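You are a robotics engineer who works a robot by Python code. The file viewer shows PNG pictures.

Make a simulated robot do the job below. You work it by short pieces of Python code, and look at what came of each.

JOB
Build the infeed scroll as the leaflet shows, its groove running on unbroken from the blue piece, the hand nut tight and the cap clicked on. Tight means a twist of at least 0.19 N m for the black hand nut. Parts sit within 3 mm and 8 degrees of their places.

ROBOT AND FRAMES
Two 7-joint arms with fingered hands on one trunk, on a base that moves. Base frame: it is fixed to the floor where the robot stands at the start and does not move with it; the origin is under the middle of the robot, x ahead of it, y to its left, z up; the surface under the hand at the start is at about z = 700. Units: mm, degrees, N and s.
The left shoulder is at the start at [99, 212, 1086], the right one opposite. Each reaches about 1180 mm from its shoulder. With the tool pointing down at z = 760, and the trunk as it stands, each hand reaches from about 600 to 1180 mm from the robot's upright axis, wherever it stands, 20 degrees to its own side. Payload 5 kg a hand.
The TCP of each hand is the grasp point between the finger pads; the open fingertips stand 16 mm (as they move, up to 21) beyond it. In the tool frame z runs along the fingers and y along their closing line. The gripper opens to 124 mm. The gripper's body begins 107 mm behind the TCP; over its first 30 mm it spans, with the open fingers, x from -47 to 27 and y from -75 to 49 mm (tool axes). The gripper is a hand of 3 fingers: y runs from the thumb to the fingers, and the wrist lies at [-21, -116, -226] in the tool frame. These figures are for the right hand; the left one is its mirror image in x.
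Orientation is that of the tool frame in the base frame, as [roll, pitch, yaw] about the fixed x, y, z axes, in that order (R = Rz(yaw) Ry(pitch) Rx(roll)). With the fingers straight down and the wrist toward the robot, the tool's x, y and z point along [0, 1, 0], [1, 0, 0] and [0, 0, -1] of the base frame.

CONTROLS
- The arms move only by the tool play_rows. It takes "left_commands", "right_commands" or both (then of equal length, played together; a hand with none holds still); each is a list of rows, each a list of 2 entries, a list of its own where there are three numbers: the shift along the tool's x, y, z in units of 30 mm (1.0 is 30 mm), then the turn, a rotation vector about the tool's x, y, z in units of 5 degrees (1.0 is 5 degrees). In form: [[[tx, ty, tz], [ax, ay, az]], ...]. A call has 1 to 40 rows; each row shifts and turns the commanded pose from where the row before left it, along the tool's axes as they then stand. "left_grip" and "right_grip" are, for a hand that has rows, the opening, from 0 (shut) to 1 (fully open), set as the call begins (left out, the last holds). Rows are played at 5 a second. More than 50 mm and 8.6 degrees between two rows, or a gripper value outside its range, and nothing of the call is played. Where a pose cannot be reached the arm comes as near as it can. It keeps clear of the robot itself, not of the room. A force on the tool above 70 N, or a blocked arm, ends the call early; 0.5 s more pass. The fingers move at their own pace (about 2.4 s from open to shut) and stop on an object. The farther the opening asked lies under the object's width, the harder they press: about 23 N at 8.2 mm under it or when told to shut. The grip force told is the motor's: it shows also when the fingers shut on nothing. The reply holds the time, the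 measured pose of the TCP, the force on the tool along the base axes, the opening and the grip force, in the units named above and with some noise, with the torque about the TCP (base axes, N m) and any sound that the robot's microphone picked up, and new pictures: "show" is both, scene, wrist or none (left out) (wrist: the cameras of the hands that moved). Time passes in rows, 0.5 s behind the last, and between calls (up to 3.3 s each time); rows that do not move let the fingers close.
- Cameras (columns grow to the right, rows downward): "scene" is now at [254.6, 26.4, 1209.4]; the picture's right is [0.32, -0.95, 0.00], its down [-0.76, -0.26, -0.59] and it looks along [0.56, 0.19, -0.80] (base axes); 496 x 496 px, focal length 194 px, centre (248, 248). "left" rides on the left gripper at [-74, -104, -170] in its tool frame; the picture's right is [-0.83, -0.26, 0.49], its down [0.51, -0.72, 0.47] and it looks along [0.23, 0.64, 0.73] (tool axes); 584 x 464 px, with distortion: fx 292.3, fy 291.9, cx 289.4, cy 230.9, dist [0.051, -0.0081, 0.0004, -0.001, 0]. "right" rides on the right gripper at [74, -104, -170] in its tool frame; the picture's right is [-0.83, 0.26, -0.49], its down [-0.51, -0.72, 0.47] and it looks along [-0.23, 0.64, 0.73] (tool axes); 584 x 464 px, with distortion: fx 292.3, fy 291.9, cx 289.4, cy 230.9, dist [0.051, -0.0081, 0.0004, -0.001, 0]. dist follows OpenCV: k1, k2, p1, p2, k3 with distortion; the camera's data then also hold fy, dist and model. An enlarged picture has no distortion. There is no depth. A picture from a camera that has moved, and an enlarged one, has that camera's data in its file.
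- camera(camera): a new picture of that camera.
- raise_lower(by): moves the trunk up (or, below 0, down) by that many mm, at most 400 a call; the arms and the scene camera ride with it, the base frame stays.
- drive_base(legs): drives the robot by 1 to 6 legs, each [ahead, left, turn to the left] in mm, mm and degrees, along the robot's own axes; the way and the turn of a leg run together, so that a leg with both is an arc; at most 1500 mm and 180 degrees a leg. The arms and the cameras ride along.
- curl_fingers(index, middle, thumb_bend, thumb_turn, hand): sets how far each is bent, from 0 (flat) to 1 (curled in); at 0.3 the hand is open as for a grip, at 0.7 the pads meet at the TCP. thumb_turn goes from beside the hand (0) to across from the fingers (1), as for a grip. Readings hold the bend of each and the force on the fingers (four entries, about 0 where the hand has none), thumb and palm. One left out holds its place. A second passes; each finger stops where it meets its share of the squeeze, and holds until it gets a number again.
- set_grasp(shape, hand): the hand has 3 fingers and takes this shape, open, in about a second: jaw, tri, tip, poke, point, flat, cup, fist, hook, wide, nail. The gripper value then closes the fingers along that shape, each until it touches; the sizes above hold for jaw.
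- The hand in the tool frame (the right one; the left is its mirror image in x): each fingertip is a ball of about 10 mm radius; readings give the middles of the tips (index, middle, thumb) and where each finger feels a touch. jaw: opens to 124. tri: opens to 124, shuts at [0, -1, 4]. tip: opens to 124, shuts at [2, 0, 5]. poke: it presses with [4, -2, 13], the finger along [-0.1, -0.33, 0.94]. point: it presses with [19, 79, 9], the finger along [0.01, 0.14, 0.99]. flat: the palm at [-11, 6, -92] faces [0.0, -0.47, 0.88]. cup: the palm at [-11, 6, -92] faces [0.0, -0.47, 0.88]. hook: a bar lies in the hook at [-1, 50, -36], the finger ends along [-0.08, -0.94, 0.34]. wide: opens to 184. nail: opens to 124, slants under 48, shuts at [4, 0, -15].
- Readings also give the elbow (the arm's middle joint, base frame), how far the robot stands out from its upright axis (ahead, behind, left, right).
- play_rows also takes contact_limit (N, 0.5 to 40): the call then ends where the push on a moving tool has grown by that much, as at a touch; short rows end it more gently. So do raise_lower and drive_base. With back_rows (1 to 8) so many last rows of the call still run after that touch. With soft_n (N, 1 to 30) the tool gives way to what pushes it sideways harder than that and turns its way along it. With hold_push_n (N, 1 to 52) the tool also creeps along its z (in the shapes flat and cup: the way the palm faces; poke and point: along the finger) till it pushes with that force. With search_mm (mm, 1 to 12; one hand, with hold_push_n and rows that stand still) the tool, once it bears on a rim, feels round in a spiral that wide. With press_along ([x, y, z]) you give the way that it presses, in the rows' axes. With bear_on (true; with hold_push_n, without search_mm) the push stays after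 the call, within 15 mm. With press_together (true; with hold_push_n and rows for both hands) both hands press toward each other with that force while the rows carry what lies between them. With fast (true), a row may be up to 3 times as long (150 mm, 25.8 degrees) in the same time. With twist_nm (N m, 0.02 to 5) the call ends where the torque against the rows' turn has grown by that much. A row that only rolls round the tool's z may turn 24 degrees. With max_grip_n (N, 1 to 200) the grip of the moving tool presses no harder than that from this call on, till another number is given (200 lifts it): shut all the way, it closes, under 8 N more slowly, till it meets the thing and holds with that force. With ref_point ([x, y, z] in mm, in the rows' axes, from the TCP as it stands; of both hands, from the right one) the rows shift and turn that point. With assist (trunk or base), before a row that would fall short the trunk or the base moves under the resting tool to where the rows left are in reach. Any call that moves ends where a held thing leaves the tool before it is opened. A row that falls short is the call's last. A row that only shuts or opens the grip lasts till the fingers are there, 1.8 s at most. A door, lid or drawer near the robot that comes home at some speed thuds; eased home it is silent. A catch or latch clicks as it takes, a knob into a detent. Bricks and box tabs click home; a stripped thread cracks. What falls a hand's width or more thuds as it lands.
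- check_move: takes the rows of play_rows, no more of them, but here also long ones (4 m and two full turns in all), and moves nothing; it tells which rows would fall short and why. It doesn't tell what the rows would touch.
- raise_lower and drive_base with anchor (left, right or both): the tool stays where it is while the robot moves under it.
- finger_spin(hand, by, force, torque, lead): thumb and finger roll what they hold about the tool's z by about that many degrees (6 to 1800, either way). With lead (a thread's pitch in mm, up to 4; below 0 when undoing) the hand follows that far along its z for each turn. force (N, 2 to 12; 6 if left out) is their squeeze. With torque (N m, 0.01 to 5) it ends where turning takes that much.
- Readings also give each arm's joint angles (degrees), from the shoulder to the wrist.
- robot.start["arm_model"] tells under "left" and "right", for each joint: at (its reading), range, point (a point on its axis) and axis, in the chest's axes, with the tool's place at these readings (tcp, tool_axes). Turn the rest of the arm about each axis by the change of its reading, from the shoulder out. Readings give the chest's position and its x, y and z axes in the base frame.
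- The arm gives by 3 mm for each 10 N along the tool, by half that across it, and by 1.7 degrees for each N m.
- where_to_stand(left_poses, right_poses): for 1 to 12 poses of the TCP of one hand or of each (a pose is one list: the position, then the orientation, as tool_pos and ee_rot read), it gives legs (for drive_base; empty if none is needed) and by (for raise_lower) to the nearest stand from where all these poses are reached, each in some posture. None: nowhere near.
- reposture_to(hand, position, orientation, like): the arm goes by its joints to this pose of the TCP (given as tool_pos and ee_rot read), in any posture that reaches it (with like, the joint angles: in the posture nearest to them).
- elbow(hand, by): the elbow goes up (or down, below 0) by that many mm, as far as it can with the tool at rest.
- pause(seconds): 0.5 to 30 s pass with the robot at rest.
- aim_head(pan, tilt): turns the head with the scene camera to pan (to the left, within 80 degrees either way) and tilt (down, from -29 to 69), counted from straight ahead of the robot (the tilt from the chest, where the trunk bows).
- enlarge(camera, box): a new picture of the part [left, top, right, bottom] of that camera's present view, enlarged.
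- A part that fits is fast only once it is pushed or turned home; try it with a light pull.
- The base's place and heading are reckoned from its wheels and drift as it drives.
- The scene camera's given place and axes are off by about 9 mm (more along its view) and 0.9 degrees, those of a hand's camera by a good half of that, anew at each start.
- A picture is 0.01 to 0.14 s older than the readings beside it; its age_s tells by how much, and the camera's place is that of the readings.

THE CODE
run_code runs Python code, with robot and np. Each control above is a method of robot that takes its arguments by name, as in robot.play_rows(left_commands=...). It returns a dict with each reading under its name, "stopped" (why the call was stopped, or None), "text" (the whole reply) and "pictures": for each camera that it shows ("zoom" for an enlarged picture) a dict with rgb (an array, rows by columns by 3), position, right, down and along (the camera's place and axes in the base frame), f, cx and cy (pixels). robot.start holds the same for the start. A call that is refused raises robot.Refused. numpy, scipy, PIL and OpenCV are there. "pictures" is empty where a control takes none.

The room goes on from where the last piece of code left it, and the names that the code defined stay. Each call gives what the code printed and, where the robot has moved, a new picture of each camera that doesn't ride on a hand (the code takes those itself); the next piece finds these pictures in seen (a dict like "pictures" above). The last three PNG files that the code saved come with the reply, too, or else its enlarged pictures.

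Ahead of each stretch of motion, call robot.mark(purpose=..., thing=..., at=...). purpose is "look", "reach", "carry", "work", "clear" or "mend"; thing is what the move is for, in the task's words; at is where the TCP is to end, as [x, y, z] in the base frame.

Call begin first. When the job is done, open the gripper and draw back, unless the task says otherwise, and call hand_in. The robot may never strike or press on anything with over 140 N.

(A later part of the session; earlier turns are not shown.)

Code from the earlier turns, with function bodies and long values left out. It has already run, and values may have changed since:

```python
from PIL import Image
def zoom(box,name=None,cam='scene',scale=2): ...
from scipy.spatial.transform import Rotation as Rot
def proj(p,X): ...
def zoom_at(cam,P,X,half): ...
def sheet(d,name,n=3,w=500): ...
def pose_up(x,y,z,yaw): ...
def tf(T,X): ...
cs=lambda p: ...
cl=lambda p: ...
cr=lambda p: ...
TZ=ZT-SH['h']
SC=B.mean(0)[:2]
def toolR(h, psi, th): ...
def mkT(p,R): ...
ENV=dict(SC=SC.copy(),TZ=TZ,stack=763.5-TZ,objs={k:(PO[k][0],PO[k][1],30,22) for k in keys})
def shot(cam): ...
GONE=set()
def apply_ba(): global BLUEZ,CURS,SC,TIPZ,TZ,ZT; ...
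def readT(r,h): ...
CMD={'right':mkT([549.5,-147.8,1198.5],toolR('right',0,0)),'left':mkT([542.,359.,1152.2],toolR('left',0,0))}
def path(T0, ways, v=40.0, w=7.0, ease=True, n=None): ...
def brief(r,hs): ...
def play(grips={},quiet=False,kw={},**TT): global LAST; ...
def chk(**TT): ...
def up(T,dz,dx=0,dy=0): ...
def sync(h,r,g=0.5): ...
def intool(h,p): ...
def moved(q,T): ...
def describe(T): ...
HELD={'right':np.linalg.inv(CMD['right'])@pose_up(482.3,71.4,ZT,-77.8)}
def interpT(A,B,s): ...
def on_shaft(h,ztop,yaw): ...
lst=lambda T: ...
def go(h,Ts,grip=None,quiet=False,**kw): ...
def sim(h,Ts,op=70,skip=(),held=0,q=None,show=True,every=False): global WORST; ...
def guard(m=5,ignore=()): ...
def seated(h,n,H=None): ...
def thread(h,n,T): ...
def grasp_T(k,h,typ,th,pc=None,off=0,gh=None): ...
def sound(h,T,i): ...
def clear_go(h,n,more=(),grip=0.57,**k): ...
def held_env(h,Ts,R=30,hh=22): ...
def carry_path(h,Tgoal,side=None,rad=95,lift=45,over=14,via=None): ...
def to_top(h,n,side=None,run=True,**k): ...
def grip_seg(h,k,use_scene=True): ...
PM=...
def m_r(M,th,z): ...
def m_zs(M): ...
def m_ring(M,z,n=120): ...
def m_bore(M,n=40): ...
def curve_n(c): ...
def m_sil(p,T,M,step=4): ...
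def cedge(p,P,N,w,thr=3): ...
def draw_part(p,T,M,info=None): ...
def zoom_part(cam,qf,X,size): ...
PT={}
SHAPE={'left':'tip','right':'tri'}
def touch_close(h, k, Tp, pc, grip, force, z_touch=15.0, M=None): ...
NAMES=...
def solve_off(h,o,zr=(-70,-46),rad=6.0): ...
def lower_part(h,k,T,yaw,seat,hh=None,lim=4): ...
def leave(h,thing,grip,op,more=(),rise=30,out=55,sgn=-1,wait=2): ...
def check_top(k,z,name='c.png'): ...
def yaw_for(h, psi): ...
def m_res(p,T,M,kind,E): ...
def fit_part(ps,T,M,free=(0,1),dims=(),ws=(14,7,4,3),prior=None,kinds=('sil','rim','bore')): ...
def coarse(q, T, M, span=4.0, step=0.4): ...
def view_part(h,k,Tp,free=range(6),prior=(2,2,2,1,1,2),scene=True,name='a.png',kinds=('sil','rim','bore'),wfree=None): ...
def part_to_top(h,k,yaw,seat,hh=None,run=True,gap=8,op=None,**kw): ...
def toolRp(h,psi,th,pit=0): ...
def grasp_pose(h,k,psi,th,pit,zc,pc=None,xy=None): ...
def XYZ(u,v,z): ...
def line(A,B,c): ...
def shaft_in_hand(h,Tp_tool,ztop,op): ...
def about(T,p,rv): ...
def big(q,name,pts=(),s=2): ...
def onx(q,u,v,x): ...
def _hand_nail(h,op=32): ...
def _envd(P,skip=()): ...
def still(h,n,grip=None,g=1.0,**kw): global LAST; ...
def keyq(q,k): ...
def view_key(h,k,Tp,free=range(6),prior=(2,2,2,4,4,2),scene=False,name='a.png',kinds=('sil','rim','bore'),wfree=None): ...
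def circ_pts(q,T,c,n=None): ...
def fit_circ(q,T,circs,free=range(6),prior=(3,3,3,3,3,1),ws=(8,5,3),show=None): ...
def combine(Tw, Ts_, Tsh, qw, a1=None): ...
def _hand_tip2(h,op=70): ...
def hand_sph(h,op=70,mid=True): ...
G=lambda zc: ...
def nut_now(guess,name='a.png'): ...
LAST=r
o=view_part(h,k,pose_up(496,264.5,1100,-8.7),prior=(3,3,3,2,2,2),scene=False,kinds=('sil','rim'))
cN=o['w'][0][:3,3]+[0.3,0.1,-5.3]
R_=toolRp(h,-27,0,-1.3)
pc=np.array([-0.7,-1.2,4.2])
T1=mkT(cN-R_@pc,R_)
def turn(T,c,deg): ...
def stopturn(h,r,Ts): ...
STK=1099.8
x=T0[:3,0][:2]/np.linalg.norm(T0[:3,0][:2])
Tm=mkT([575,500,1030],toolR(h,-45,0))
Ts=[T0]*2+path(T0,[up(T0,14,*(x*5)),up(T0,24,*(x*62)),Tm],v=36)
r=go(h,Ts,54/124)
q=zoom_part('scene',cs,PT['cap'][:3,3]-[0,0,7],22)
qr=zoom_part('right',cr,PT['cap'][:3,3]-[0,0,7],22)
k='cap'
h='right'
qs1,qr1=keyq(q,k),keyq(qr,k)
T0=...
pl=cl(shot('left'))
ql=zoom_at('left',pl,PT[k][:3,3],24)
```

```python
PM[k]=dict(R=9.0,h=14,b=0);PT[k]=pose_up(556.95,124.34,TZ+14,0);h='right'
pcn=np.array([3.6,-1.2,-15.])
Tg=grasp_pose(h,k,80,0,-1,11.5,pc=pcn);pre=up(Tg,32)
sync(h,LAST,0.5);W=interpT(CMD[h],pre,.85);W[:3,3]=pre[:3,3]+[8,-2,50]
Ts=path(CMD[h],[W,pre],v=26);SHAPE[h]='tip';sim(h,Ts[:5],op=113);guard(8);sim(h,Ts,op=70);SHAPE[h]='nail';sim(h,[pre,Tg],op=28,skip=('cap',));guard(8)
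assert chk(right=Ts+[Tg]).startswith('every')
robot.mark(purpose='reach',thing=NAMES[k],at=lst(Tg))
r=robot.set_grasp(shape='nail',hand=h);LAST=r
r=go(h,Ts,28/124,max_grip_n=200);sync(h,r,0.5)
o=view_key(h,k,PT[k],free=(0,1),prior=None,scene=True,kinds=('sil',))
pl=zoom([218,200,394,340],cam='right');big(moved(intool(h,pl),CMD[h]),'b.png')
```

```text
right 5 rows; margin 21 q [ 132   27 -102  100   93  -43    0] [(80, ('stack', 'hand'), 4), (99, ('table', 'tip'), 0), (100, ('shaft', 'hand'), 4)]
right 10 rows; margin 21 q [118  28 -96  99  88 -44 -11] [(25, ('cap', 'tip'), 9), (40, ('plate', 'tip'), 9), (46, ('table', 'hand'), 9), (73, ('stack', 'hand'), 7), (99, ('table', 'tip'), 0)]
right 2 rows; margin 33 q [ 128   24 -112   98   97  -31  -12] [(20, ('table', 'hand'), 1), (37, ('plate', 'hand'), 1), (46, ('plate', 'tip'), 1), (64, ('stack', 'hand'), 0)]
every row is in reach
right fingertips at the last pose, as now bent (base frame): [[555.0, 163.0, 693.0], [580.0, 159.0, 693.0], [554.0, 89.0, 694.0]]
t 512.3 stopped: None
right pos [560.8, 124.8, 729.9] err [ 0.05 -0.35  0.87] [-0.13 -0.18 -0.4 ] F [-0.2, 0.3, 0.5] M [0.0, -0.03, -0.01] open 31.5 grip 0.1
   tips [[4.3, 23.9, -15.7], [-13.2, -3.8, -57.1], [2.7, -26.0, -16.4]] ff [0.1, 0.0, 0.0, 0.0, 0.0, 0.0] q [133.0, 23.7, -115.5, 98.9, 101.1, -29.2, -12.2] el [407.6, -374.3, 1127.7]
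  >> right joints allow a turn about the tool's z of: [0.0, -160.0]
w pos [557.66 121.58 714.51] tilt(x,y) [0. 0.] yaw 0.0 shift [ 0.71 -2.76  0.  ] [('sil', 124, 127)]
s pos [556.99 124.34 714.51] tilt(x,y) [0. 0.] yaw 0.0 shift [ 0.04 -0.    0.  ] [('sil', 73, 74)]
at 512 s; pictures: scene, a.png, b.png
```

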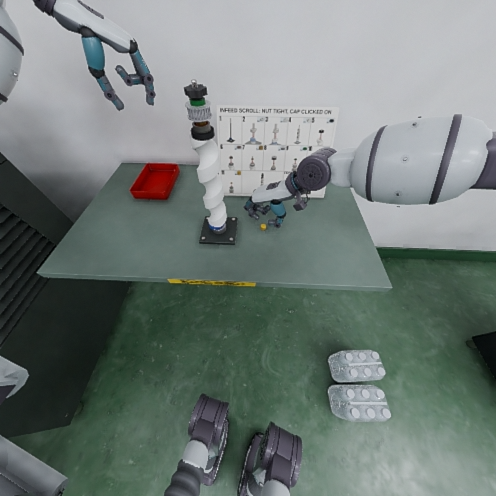

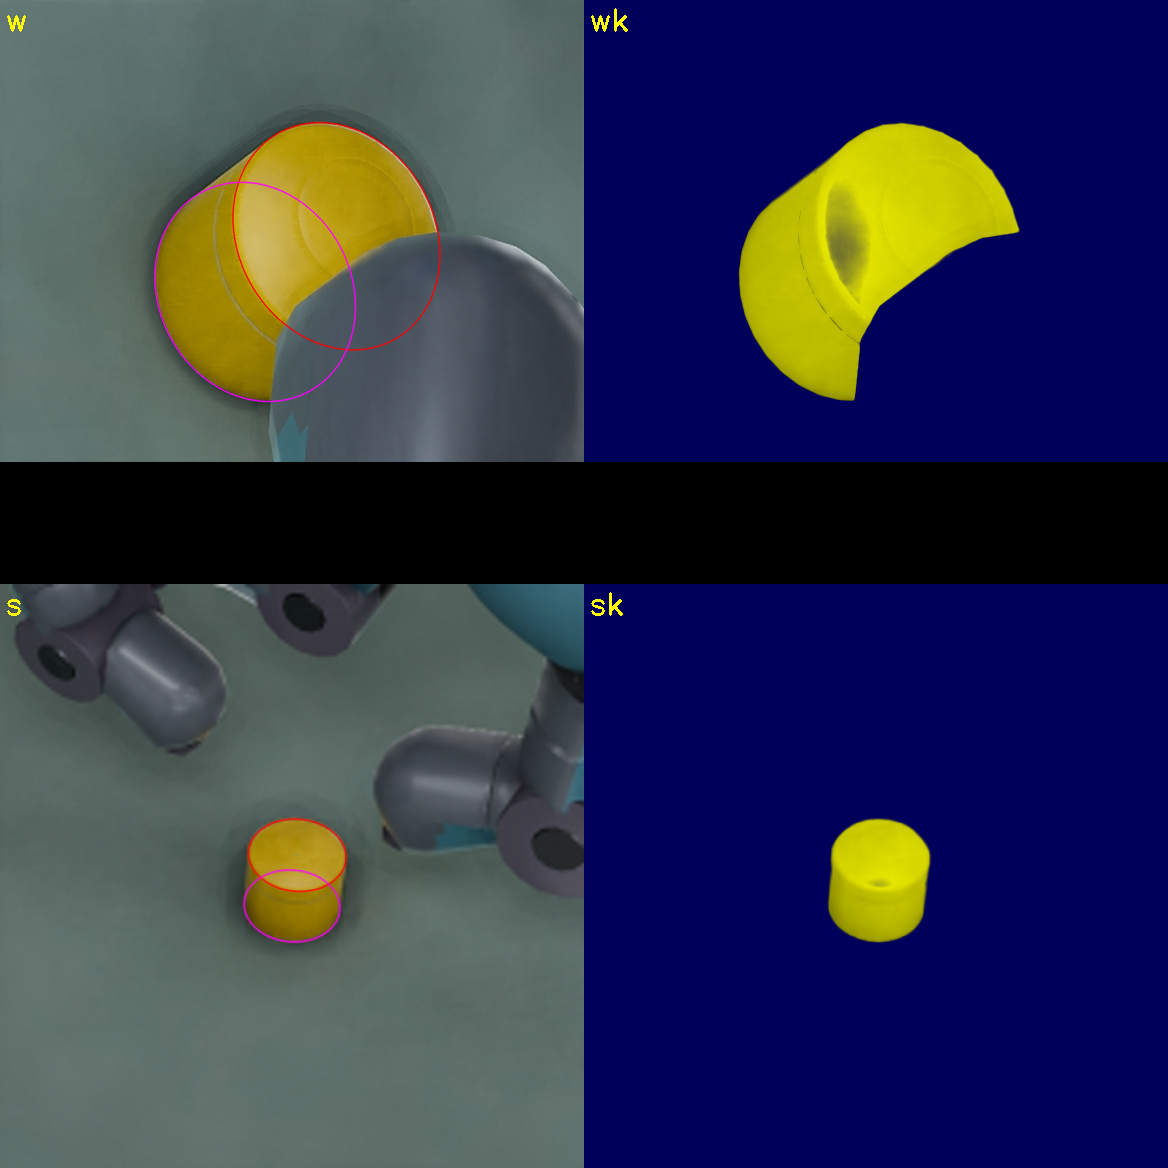

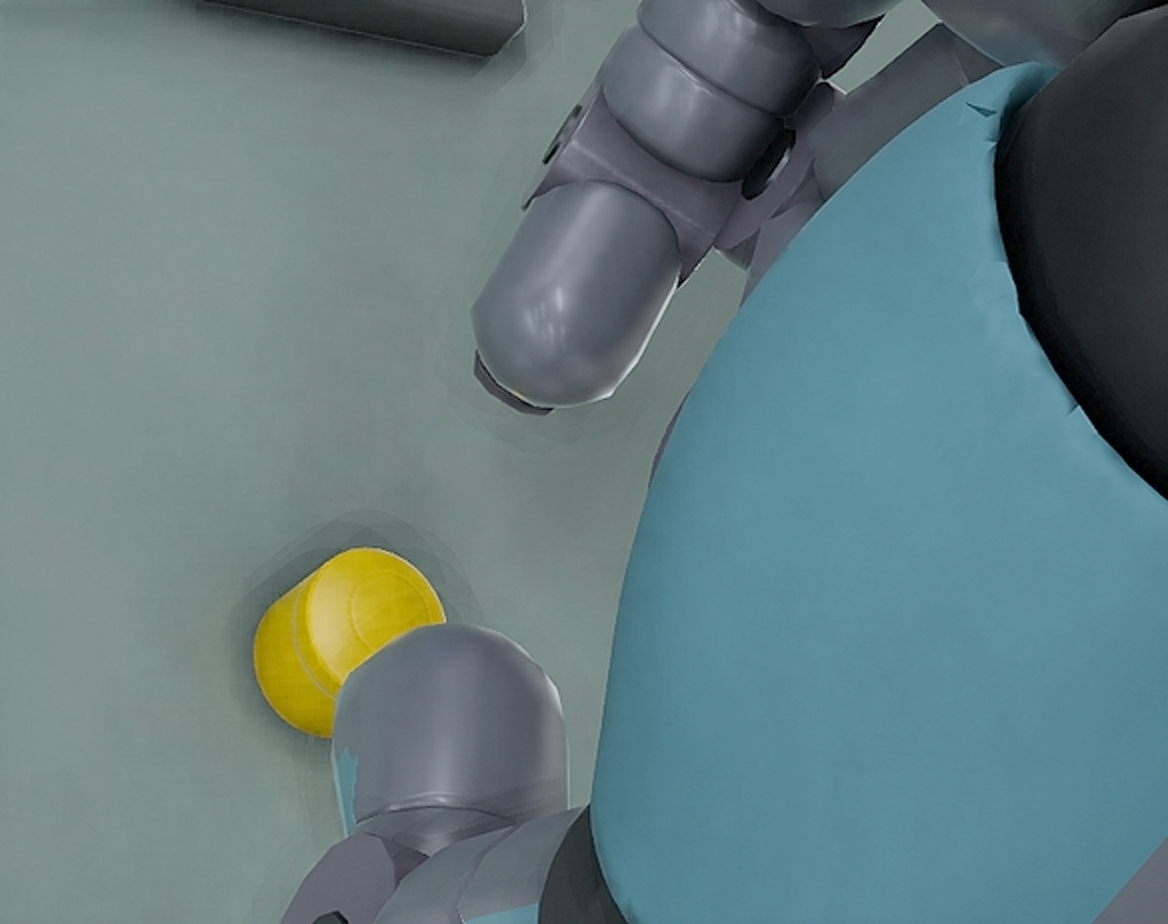

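```python
xy=o['w'][0][:2,3].copy();pcn=np.array([3.6,-1.2,-15.8])
G=lambda zc:grasp_pose(h,k,80,0,-0.7,zc,pc=pcn,xy=xy)
r=go(h,[G(30),G(16),G(6)],contact_limit=2.2);print('touch at',tf(CMD[h],pcn)[2]-TZ)
o=view_key(h,k,pose_up(*xy,TZ+14,0),free=(0,1,2),prior=(3,3,1,1,1,1),kinds=('sil',));Hx=np.linalg.inv(CMD[h])@o['w'][0];print(np.round(Hx[:,3],1))
q=zoom_part('scene',cs,PT[k][:3,3],40);big(q,'b.png')
```

```text
t 514.6 stopped: stopped in row 3 (right hand): the force on the tool changed by as much as was asked; the commanded pose now lies on the row's line, as far along as the tool got
right pos [562.2, 123.8, 695.7] err [0.75 1.47 4.97] [ 0.3  -0.05  0.2 ] F [-0.8, 0.5, 1.9] M [0.02, 0.0, -0.01] open 27.9 grip 0.1
   tips [[4.9, 24.4, -14.1], [-13.2, -3.8, -57.1], [2.4, -24.5, -17.6]] ff [1.4, 0.1, 0.0, 0.0, 0.1, 0.1] q [130.4, 23.3, -116.1, 97.3, 100.1, -27.8, -13.9] el [408.3, -372.4, 1102.8]
  >> right joints allow a turn about the tool's z of: [0.0, -160.0]
  >> stopped in row 3 (right hand): the force on the tool changed by as much as was asked; the commanded pose now lies on the row's line, as far along as the tool got
touch at 10.974632122362891
w pos [557.44 121.6  714.37] tilt(x,y) [0. 0.] yaw 0.0 shift [-0.22  0.02 -0.14] [('sil', 165, 165)]
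[  3.8  -1.2 -18.7   1. ]
at 515 s; pictures: scene, a.png, b.png
```

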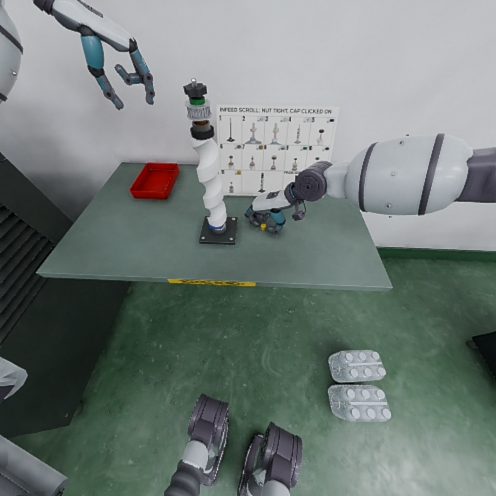

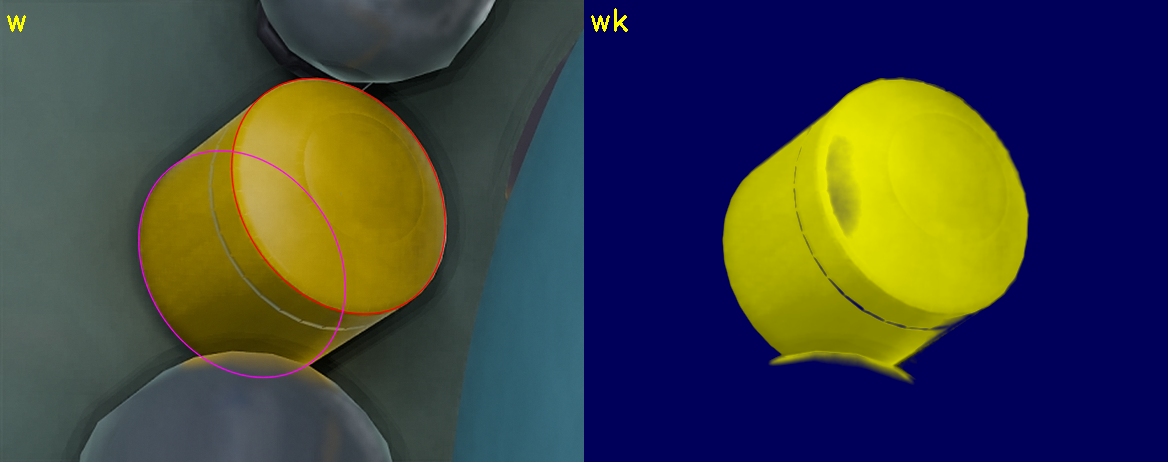

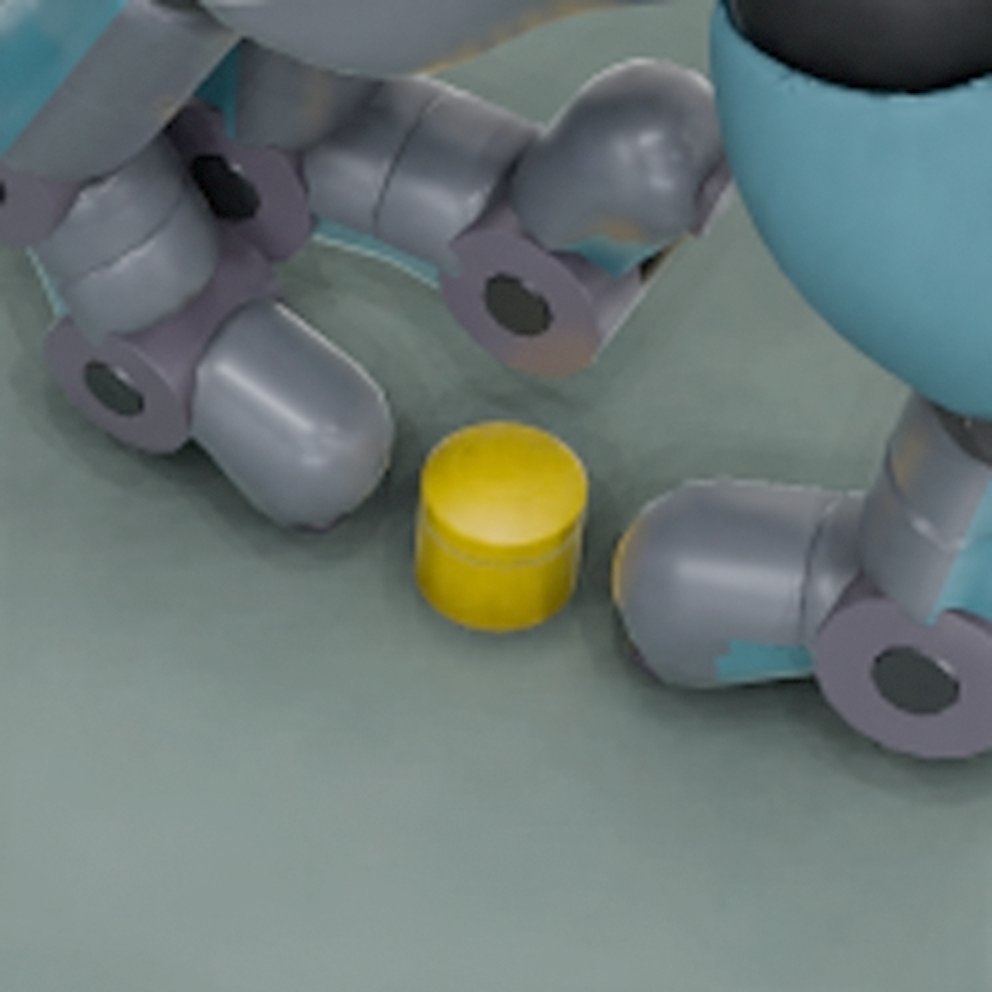

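```python
T1=about(up(CMD[h],0.3),[3.6,-1,-15.8],[-1.0,0,0])
r=go(h,[T1]*4,0,max_grip_n=6)
if r['right_grip_force']<4.5: r=robot.pause(seconds=0.6);LAST=r;brief(r,[h])
print(r.get('right_touch'))
o=view_key(h,k,o['w'][0],prior=(3,3,1.5,5,5,2),kinds=('sil',));HELD[h]=np.linalg.inv(CMD[h])@o['w'][0];print(np.round(HELD[h],2))
GONE.add(k)
robot.mark(purpose='carry',thing=NAMES[k],at=lst(on_shaft(h,1100+14,yaw_for(h,100))))
T0=CMD[h].copy();r=go(h,[up(T0,3),up(T0,10),up(T0,10)]);sync(h,r,0.3);print(r.get('right_touch'))
o=view_key(h,k,CMD[h]@HELD[h],prior=(2,2,2,8,8,2),kinds=('sil',),scene=True);H1=np.linalg.inv(CMD[h])@o['w'][0];print(np.round(H1,2))
```

```text
t 515.9 stopped: None
right pos [562.4, 123.3, 695.7] err [ 0.9   0.7  -0.32] [-0.16  0.23  0.1 ] F [-0.6, -0.8, -0.2] M [-0.03, -0.03, -0.01] open 14.5 grip 6.1
   tips [[5.5, 14.5, -15.0], [-13.2, -5.5, -60.9], [2.6, -19.7, -16.2]] ff [3.3, 0.0, 0.0, 0.0, 3.3, 0.1] q [129.8, 23.8, -115.6, 97.3, 100.8, -27.7, -14.9] el [411.4, -374.2, 1098.3]
  >> right joints allow a turn about the tool's z of: [0.0, -160.0]
[[5.8, 6.9, -14.5], None, [4.3, -10.8, -17.2]]
w pos [556.28 119.13 715.26] tilt(x,y) [-0.38 -1.  ] yaw -0.0 shift [-1.17 -2.47  0.89] [('sil', 142, 142)]
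[[ -0.98   0.17   0.     4.54]
 [  0.17   0.98   0.01  -3.75]
 [ -0.     0.01  -1.   -19.36]
 [  0.     0.     0.     1.  ]]
t 516.8 stopped: None
right pos [560.4, 122.8, 705.0] err [-1.1   0.2  -1.02] [-0.16  0.23  0.1 ] F [0.8, -0.5, 1.2] M [0.0, -0.01, 0.06] open 11.9 grip 5.8
   tips [[5.5, 14.5, -15.0], [-11.7, -3.6, -70.3], [2.3, -19.0, -17.0]] ff [4.5, 0.0, 0.0, 0.0, 4.5, 0.0] q [130.4, 24.1, -115.2, 97.9, 100.8, -28.2, -14.5] el [406.9, -379.1, 1103.6]
  >> right joints allow a turn about the tool's z of: [0.0, -160.0]
[[5.1, 6.9, -15.2], None, [2.6, -10.9, -17.1]]
w pos [555.86 119.14 724.21] tilt(x,y) [-0.07 -1.5 ] yaw 0.0 shift [-0.11 -0.06 -0.76] [('sil', 142, 142)]
s pos [550.95 120.04 727.15] tilt(x,y) [-1.63 -3.18] yaw -0.0 shift [-5.02  0.84  2.19] [('sil', 56, 60)]
[[ -0.98   0.17  -0.     4.63]
 [  0.17   0.98   0.    -3.85]
 [  0.     0.    -1.   -18.6 ]
 [  0.     0.     0.     1.  ]]
at 517 s; pictures: scene, a.png
```

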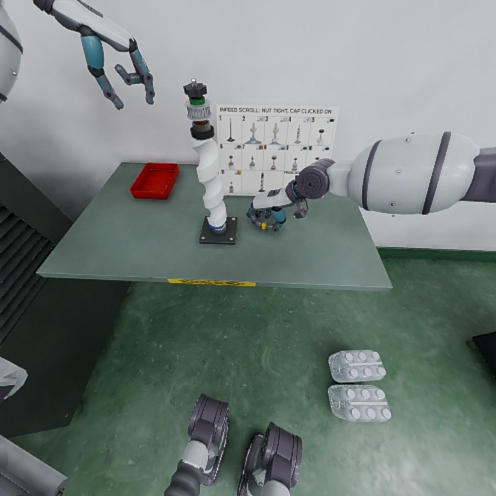

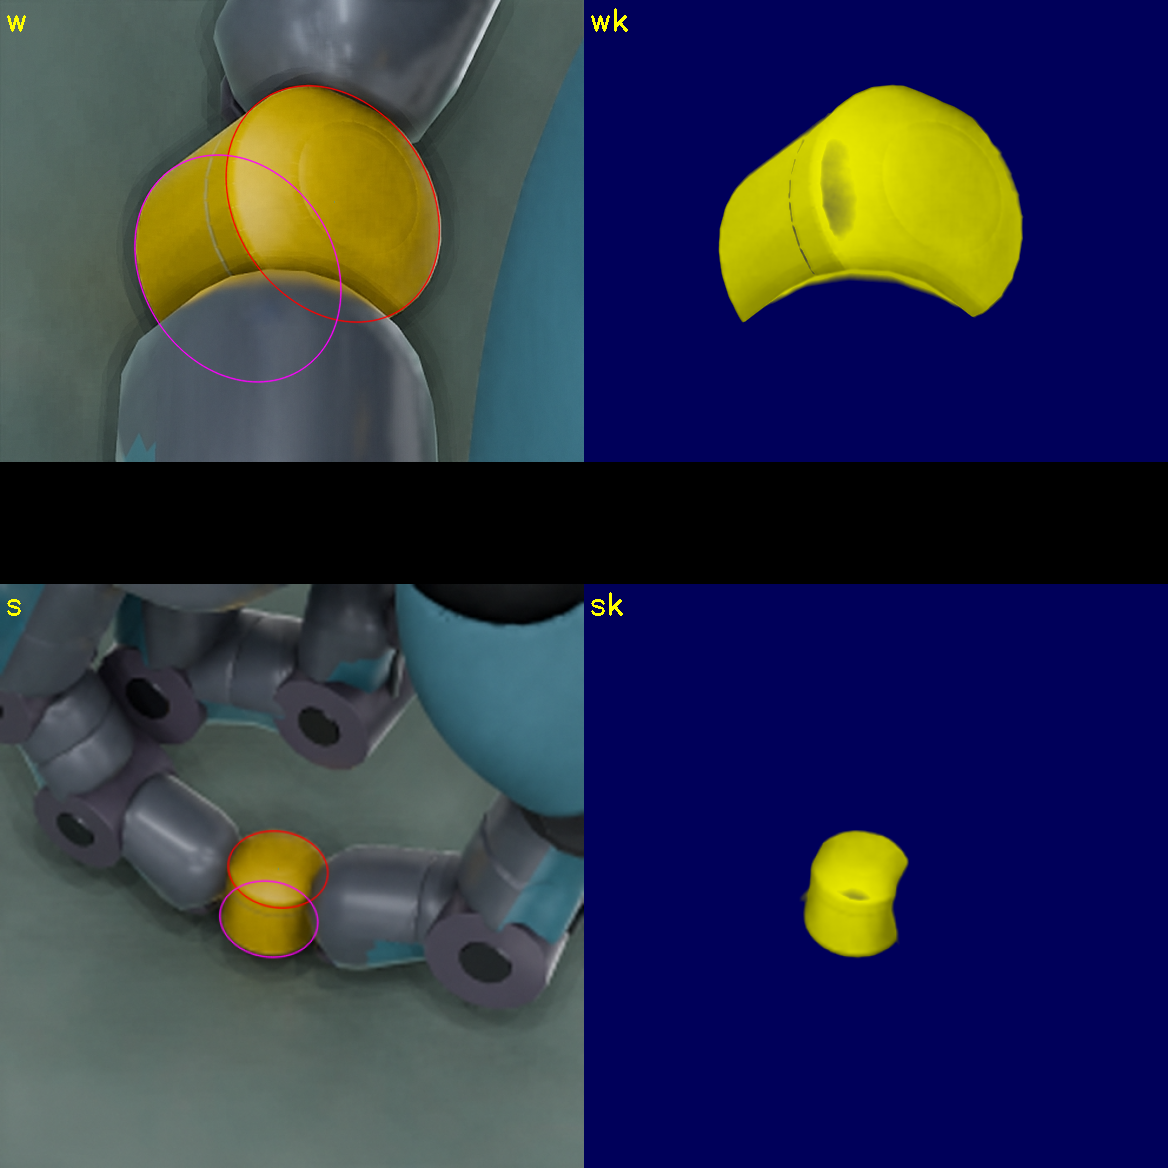

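```python
HELD[h]=H1.copy();yaw=yaw_for(h,100)
Tg=on_shaft(h,TIPZ+7+14,yaw);T0=CMD[h].copy()
d=T0[:2,3]-Tg[:2,3];d/=np.linalg.norm(d)
W1=up(T0,60);W3=interpT(T0,Tg,0.86);W3[:3,3]=Tg[:3,3]+np.r_[d*128,2];W4=interpT(T0,Tg,0.985);W4[:3,3]=Tg[:3,3]+np.r_[d*30,12]
Ts=path(T0,[W1,W3,W4,Tg],v=35,w=7)
q=sim(h,Ts,op=12);guard(8);he=held_env(h,Ts,9,14);assert he[0][0]>=6
t=chk(right=Ts+[on_shaft(h,1112,yaw)]);assert t.startswith('every')
r=go(h,Ts);print(r.get('right_touch'));assert not r['stopped']
o=view_key(h,k,CMD[h]@HELD[h],prior=(3,3,3,3,3,2),scene=True,kinds=('sil',))
qw=zoom_part(h,lambda p:moved(intool(h,p),CMD[h]),np.r_[SC,1102],34);big(qw,'b.png',[np.r_[SC,1099.8]])
big(o['s'][2],'c.png')
```

```text
right 18 rows; margin 30 q [134   7 -69  84 109 -77 -20] [(10, ('shaft', 'tip'), 17), (17, ('stack', 'tip'), 17), (39, ('stack', 'hand'), 10), (45, ('table', 'hand'), 0), (58, ('plate', 'tip'), 0)]
held part: [(10, 'shaft', 17), (17, 'stack', 17), (87, 'plate', 0), (152, 'leaf', 0)]
every row is in reach
right fingertips at the last pose, as now bent (base frame): [[491.0, 281.0, 1108.0], [512.0, 266.0, 1162.0], [500.0, 249.0, 1109.0]]
t 520.9 stopped: None
right pos [499.5, 268.9, 1110.7] err [ 0.26 -0.13 -1.96] [0.2  0.27 0.1 ] F [-0.8, 0.2, -0.3] M [0.01, 0.02, 0.01] open 10.2 grip 6.5
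   tips [[6.7, 12.8, -14.1], [-12.1, -3.4, -71.0], [2.3, -19.0, -17.0]] ff [4.3, 0.1, 0.0, 0.1, 4.5, 0.0] q [150.2, 9.7, -90.6, 83.5, 130.1, -62.3, -28.5] el [395.1, -255.8, 1274.2]
  >> right joints allow a turn about the tool's z of: [180.0, -90.0]
[[4.6, 6.3, -12.7], None, [2.6, -10.5, -14.9]]
w pos [ 495.33  263.52 1132.28] tilt(x,y) [1.45 1.81] yaw 20.0 shift [ 0.02 -0.86  1.04] [('sil', 123, 125)]
s pos [ 494.    266.01 1129.78] tilt(x,y) [0.55 1.5 ] yaw 20.0 shift [-1.31  1.63 -1.46] [('sil', 77, 79)]
at 521 s; pictures: scene, a.png, b.png, c.png
```

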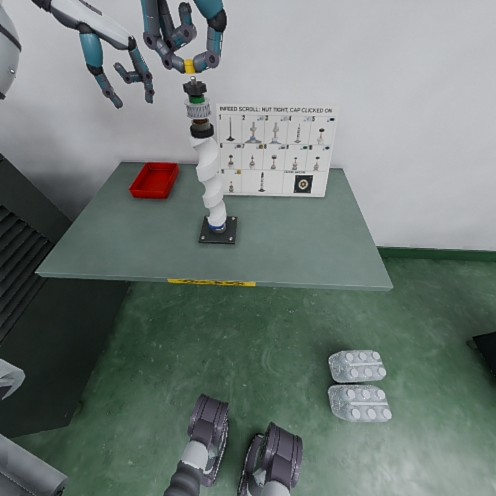

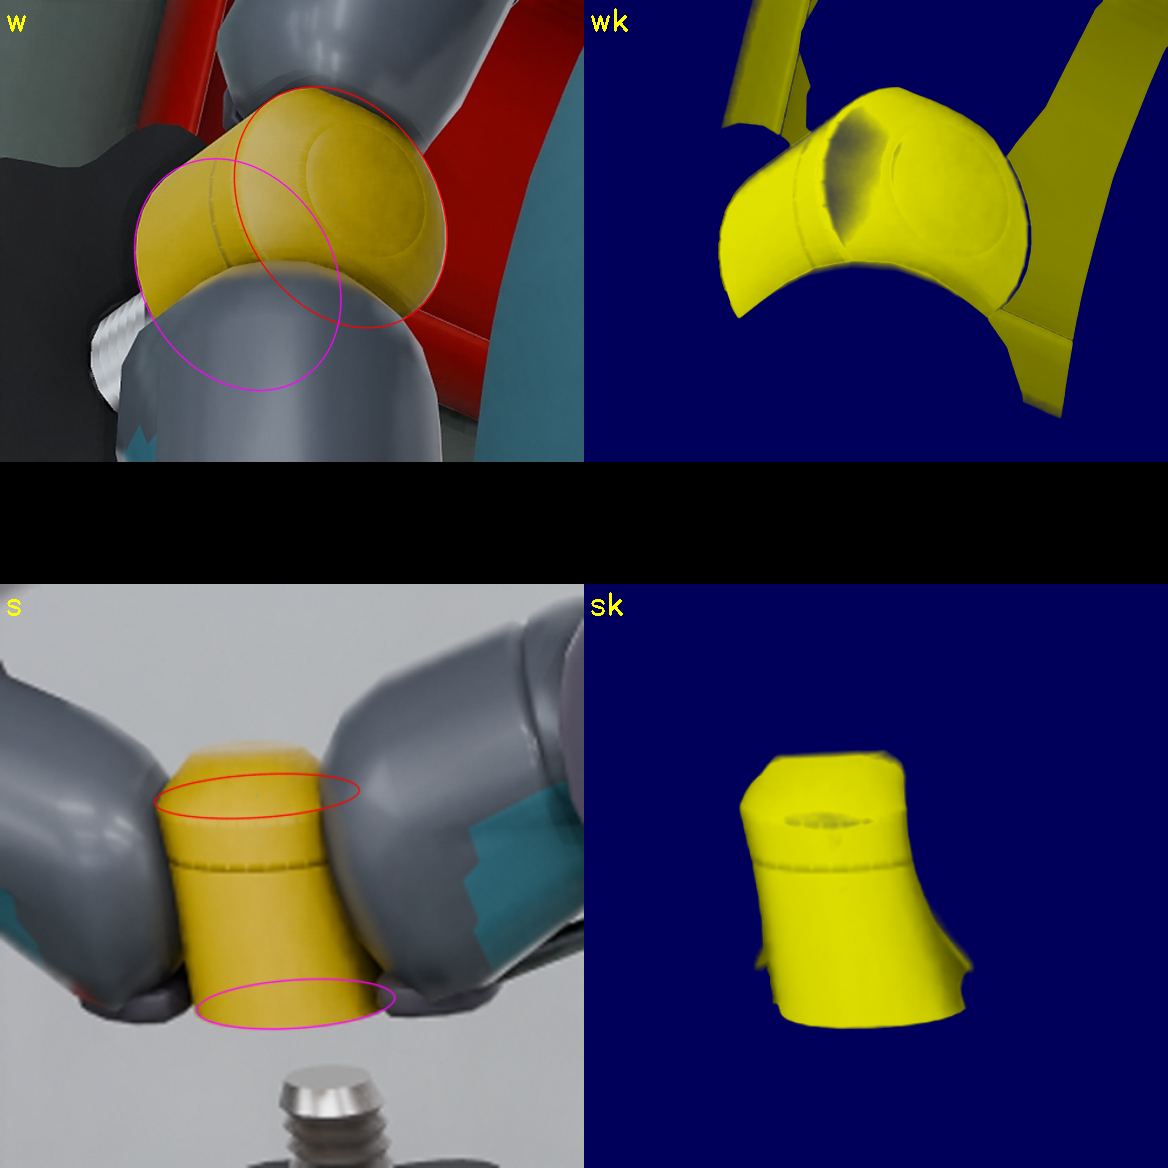

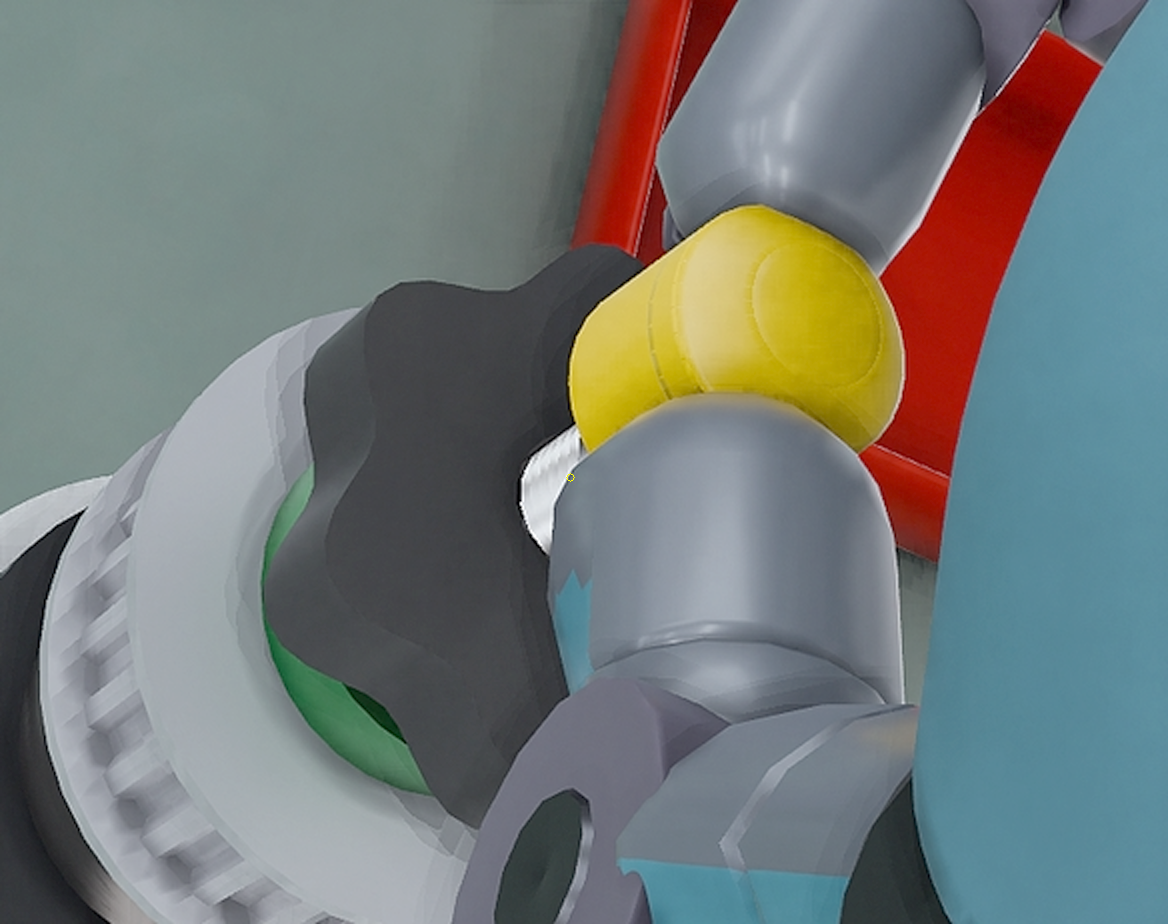

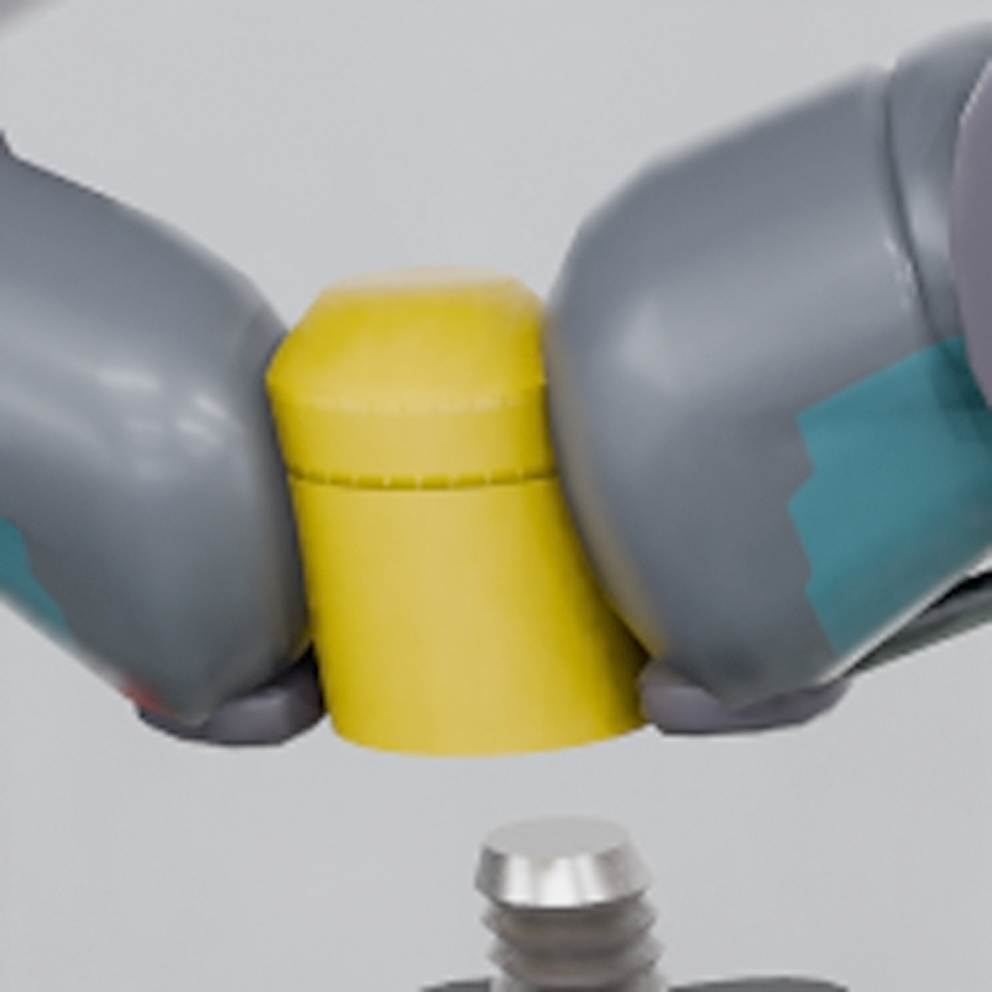

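```python
qs_=o['s'][2]
Ts_,im1=fit_circ(qs_,o['s'][0],[(9,-14,-70,75),(9,-3.4,-62,38),(9,0,-62,25),(5.4,3,100,260)],prior=(1,1,1,2,2,1),ws=(6,4,3))
Tw,im2=fit_circ(o['w'][2],o['w'][0],[(9,-14,-85,-5),(9,-3.4,-75,-5),(5.4,3,-180,180),(9,0,100,160),(9,0,-160,-100)],prior=(1,1,1,2,2,1),ws=(6,4,3))
d0=Tw[:3,3]-Ts_[:3,3]
Tsh,im3=fit_circ(qw,pose_up(SC[0]+d0[0],SC[1]+d0[1],1074.8+d0[2],0),[(25,0,-100,10),(25,-22,-60,0),(15,0,-50,15)],free=(0,1,2),ws=(12,7,4))
Tn_,_,i=fit_part([qw],pose_up(Tsh[0,3],Tsh[1,3],Tsh[2,3]+25,-8.5),PM['nut'],free=(0,1,2),prior=(2,2,2,1,1,1),kinds=('sil','rim'),ws=(6,4,3));print('nut',describe(Tn_),i['each'])
sheet({'s':im1,'w':im2,'p':im3,'n':draw_part(qw,Tn_,PM['nut'],i)},'a.png',2,700)
T=combine(Tw,Ts_,Tn_,qw,a1=0.1)
```

```text
pos [ 496.2   267.13 1129.19] tilt(x,y) [0.66 2.51] yaw 20.0 [(31, 32, 0.04), (21, 22, -0.06), (5, 5, 0.02), (26, 27, 0.04)]
pos [ 495.77  264.42 1131.19] tilt(x,y) [1.99 3.32] yaw 20.0 [(20, 20, 0.01), (13, 13, -0.07), (65, 70, 0.05), (15, 15, -0.02), (6, 6, -0.01)]
pos [ 496.84  261.9  1077.06] tilt(x,y) [0. 0.] yaw 0.0 [(13, 17, -0.0), (15, 15, 0.02), (16, 16, -0.0)]
nut pos [ 496.39  261.25 1103.3 ] tilt(x,y) [0. 0.] yaw -8.5 [('sil', 85, 116), ('rim', 22, 36)]
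wrist alone [-0.62  3.17] scene alone [0.94 2.66] a1 0.10 lateral s 1.79 w 1.79 -> [-1.31  1.33]
used pos [ 494.    265.71 1129.64] tilt(x,y) [1.32 2.92] yaw 20.0
at 521 s; pictures: a.png
```

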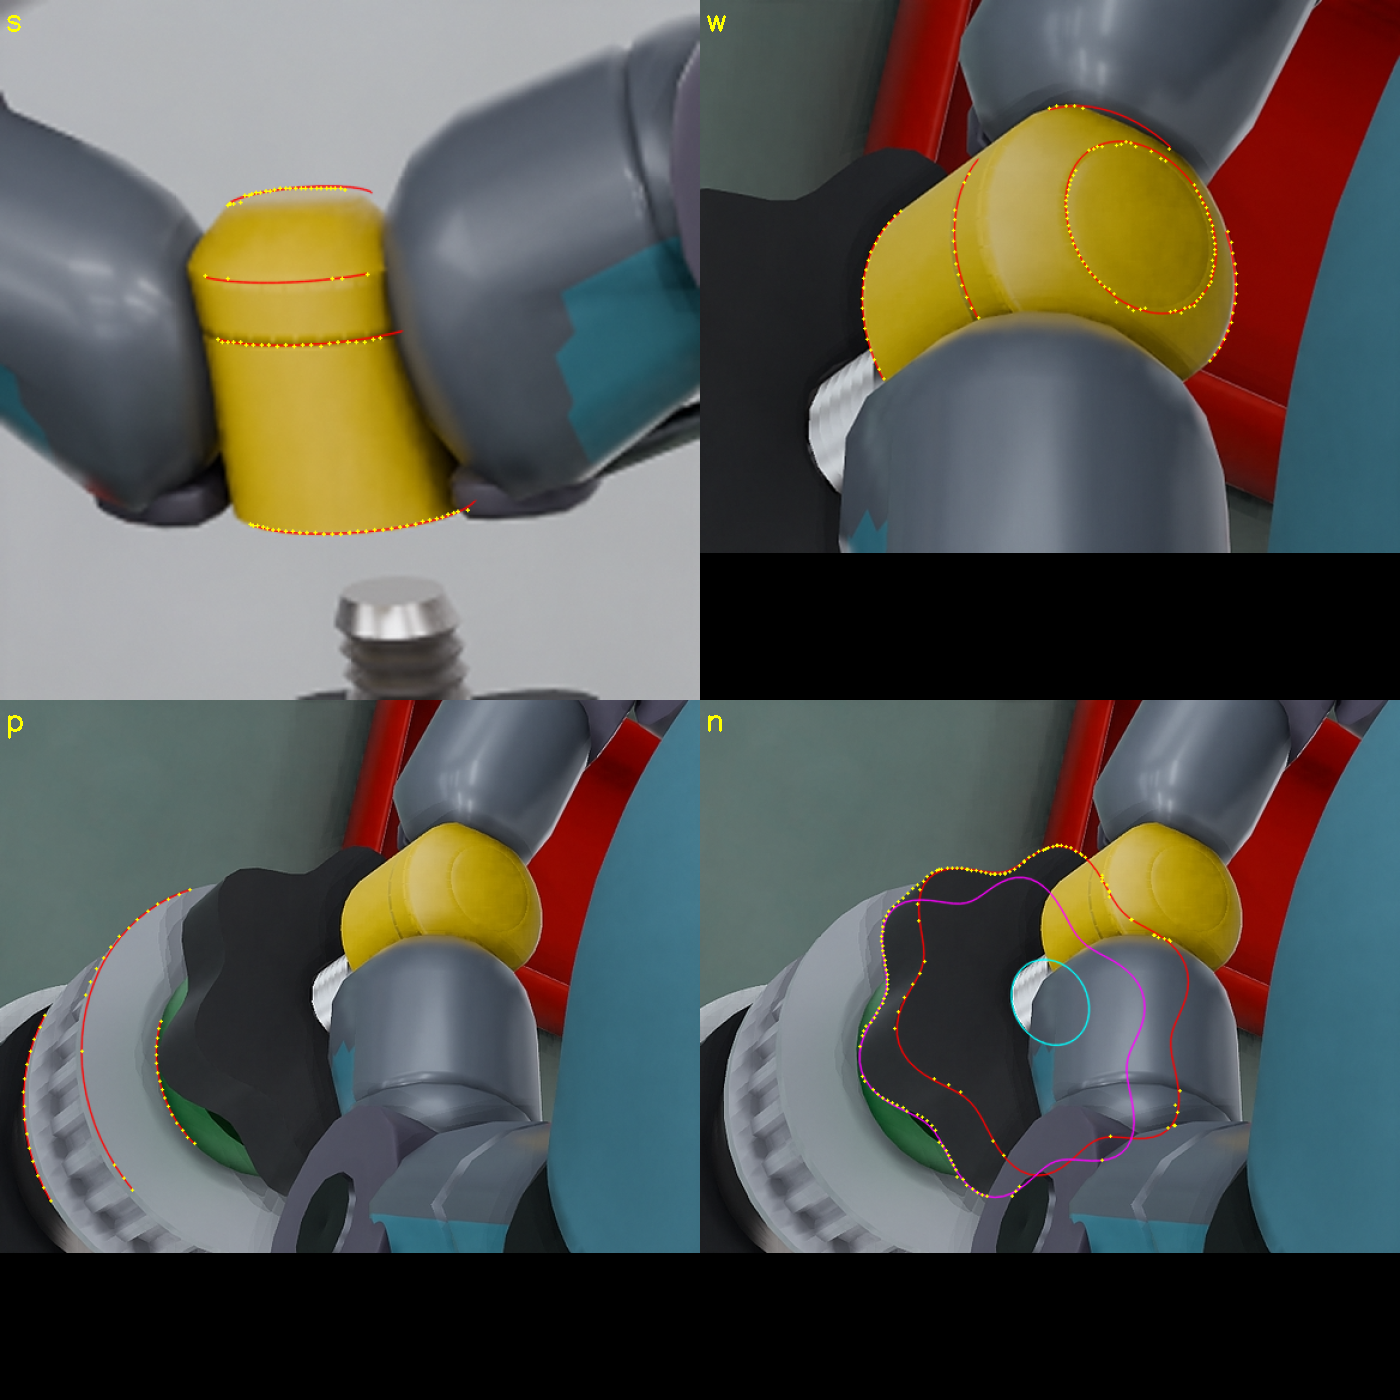

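```python
def tiltT(p,tx,ty,yaw):
    return mkT(p,Rot.from_rotvec(np.radians([-ty,tx,0])).as_matrix()@Rot.from_euler('z',yaw,degrees=True).as_matrix())
T=tiltT([SC[0]-1.25,SC[1]+1.5,1129.6],0.9,2.0,yaw);print(describe(T))
HELD[h]=np.linalg.inv(CMD[h])@T
T1=on_shaft(h,TIPZ+2+14,yaw);r=go(h,[interpT(CMD[h],T1,.6),T1]);print(r.get('right_touch'))
def cap_view():
    global o,qw,Ts_,Tw,Tn_
    o=view_key(h,k,CMD[h]@HELD[h],prior=(2,2,2,2,2,2),scene=True,kinds=('sil',),name='b.png')
    qw=zoom_part(h,lambda p:moved(intool(h,p),CMD[h]),np.r_[SC,1102],34)
    Ts_,im1=fit_circ(o['s'][2],o['s'][0],[(9,-14,-70,75),(9,-3.4,-62,38),(9,0,-62,25)],prior=(1,1,1,2,2,1),ws=(6,4,3))
    Tw=o['w'][0];d0=Tw[:3,3]-Ts_[:3,3]
    Tsh,im3=fit_circ(qw,pose_up(SC[0]+d0[0],SC[1]+d0[1],1074.8+d0[2],0),[(25,0,-100,10),(25,-22,-60,0),(15,0,-50,15)],free=(0,1,2),ws=(12,7,4))
    Tn_,_,i=fit_part([qw],pose_up(Tsh[0,3],Tsh[1,3],Tsh[2,3]+25,-8.5),PM['nut'],free=(0,1,2),prior=(2,2,2,1,1,1),kinds=('sil','rim'),ws=(6,4,3));print('nut',describe(Tn_),i['each'])
    sheet({'s':im1,'n':draw_part(qw,Tn_,PM['nut'],i)},'a.png',2,700)
    return combine(Tw,o['s'][0],Tn_,qw,a1=0.1)
T=cap_view()
```

```text
pos [ 494.06  265.88 1129.6 ] tilt(x,y) [0.9 2. ] yaw 20.0
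t 521.8 stopped: None
right pos [501.4, 268.8, 1106.6] err [ 0.65  0.68 -2.91] [0.43 0.04 0.03] F [-0.2, -1.4, 0.3] M [-0.01, -0.03, 0.02] open 10.2 grip 5.9
   tips [[6.7, 12.8, -14.1], [-12.1, -3.4, -71.0], [2.3, -19.0, -17.0]] ff [4.4, 0.0, 0.0, 0.0, 4.4, 0.0] q [149.5, 11.0, -90.2, 85.5, 128.9, -59.8, -28.7] el [395.4, -267.4, 1270.5]
  >> right joints allow a turn about the tool's z of: [190.0, -100.0]
[[4.4, 5.9, -12.5], None, [3.1, -10.8, -15.6]]
w pos [ 496.72  262.47 1128.36] tilt(x,y) [0.99 0.51] yaw 20.0 shift [ 1.41 -1.91  2.12] [('sil', 124, 124)]
s pos [ 495.66  264.76 1126.28] tilt(x,y) [-0.08 -1.22] yaw 20.0 shift [0.34 0.38 0.04] [('sil', 74, 76)]
pos [ 495.77  265.02 1126.39] tilt(x,y) [-1.37 -1.19] yaw 20.0 [(33, 33, 0.02), (23, 23, -0.04), (6, 7, -0.03)]
pos [ 496.83  261.4  1077.73] tilt(x,y) [0. 0.] yaw 0.0 [(9, 14, -0.01), (15, 15, -0.01), (16, 16, 0.01)]
nut pos [ 496.61  261.54 1102.63] tilt(x,y) [0. 0.] yaw -8.5 [('sil', 96, 129), ('rim', 23, 35)]
wrist alone [0.11 0.93] scene alone [0.4  0.29] a1 0.10 lateral s 0.05 w 0.25 -> [-0.28 -0.1 ]
used pos [ 495.03  264.28 1126.42] tilt(x,y) [ 0.45 -0.35] yaw 20.0
at 522 s; pictures: scene, b.png, a.png
```

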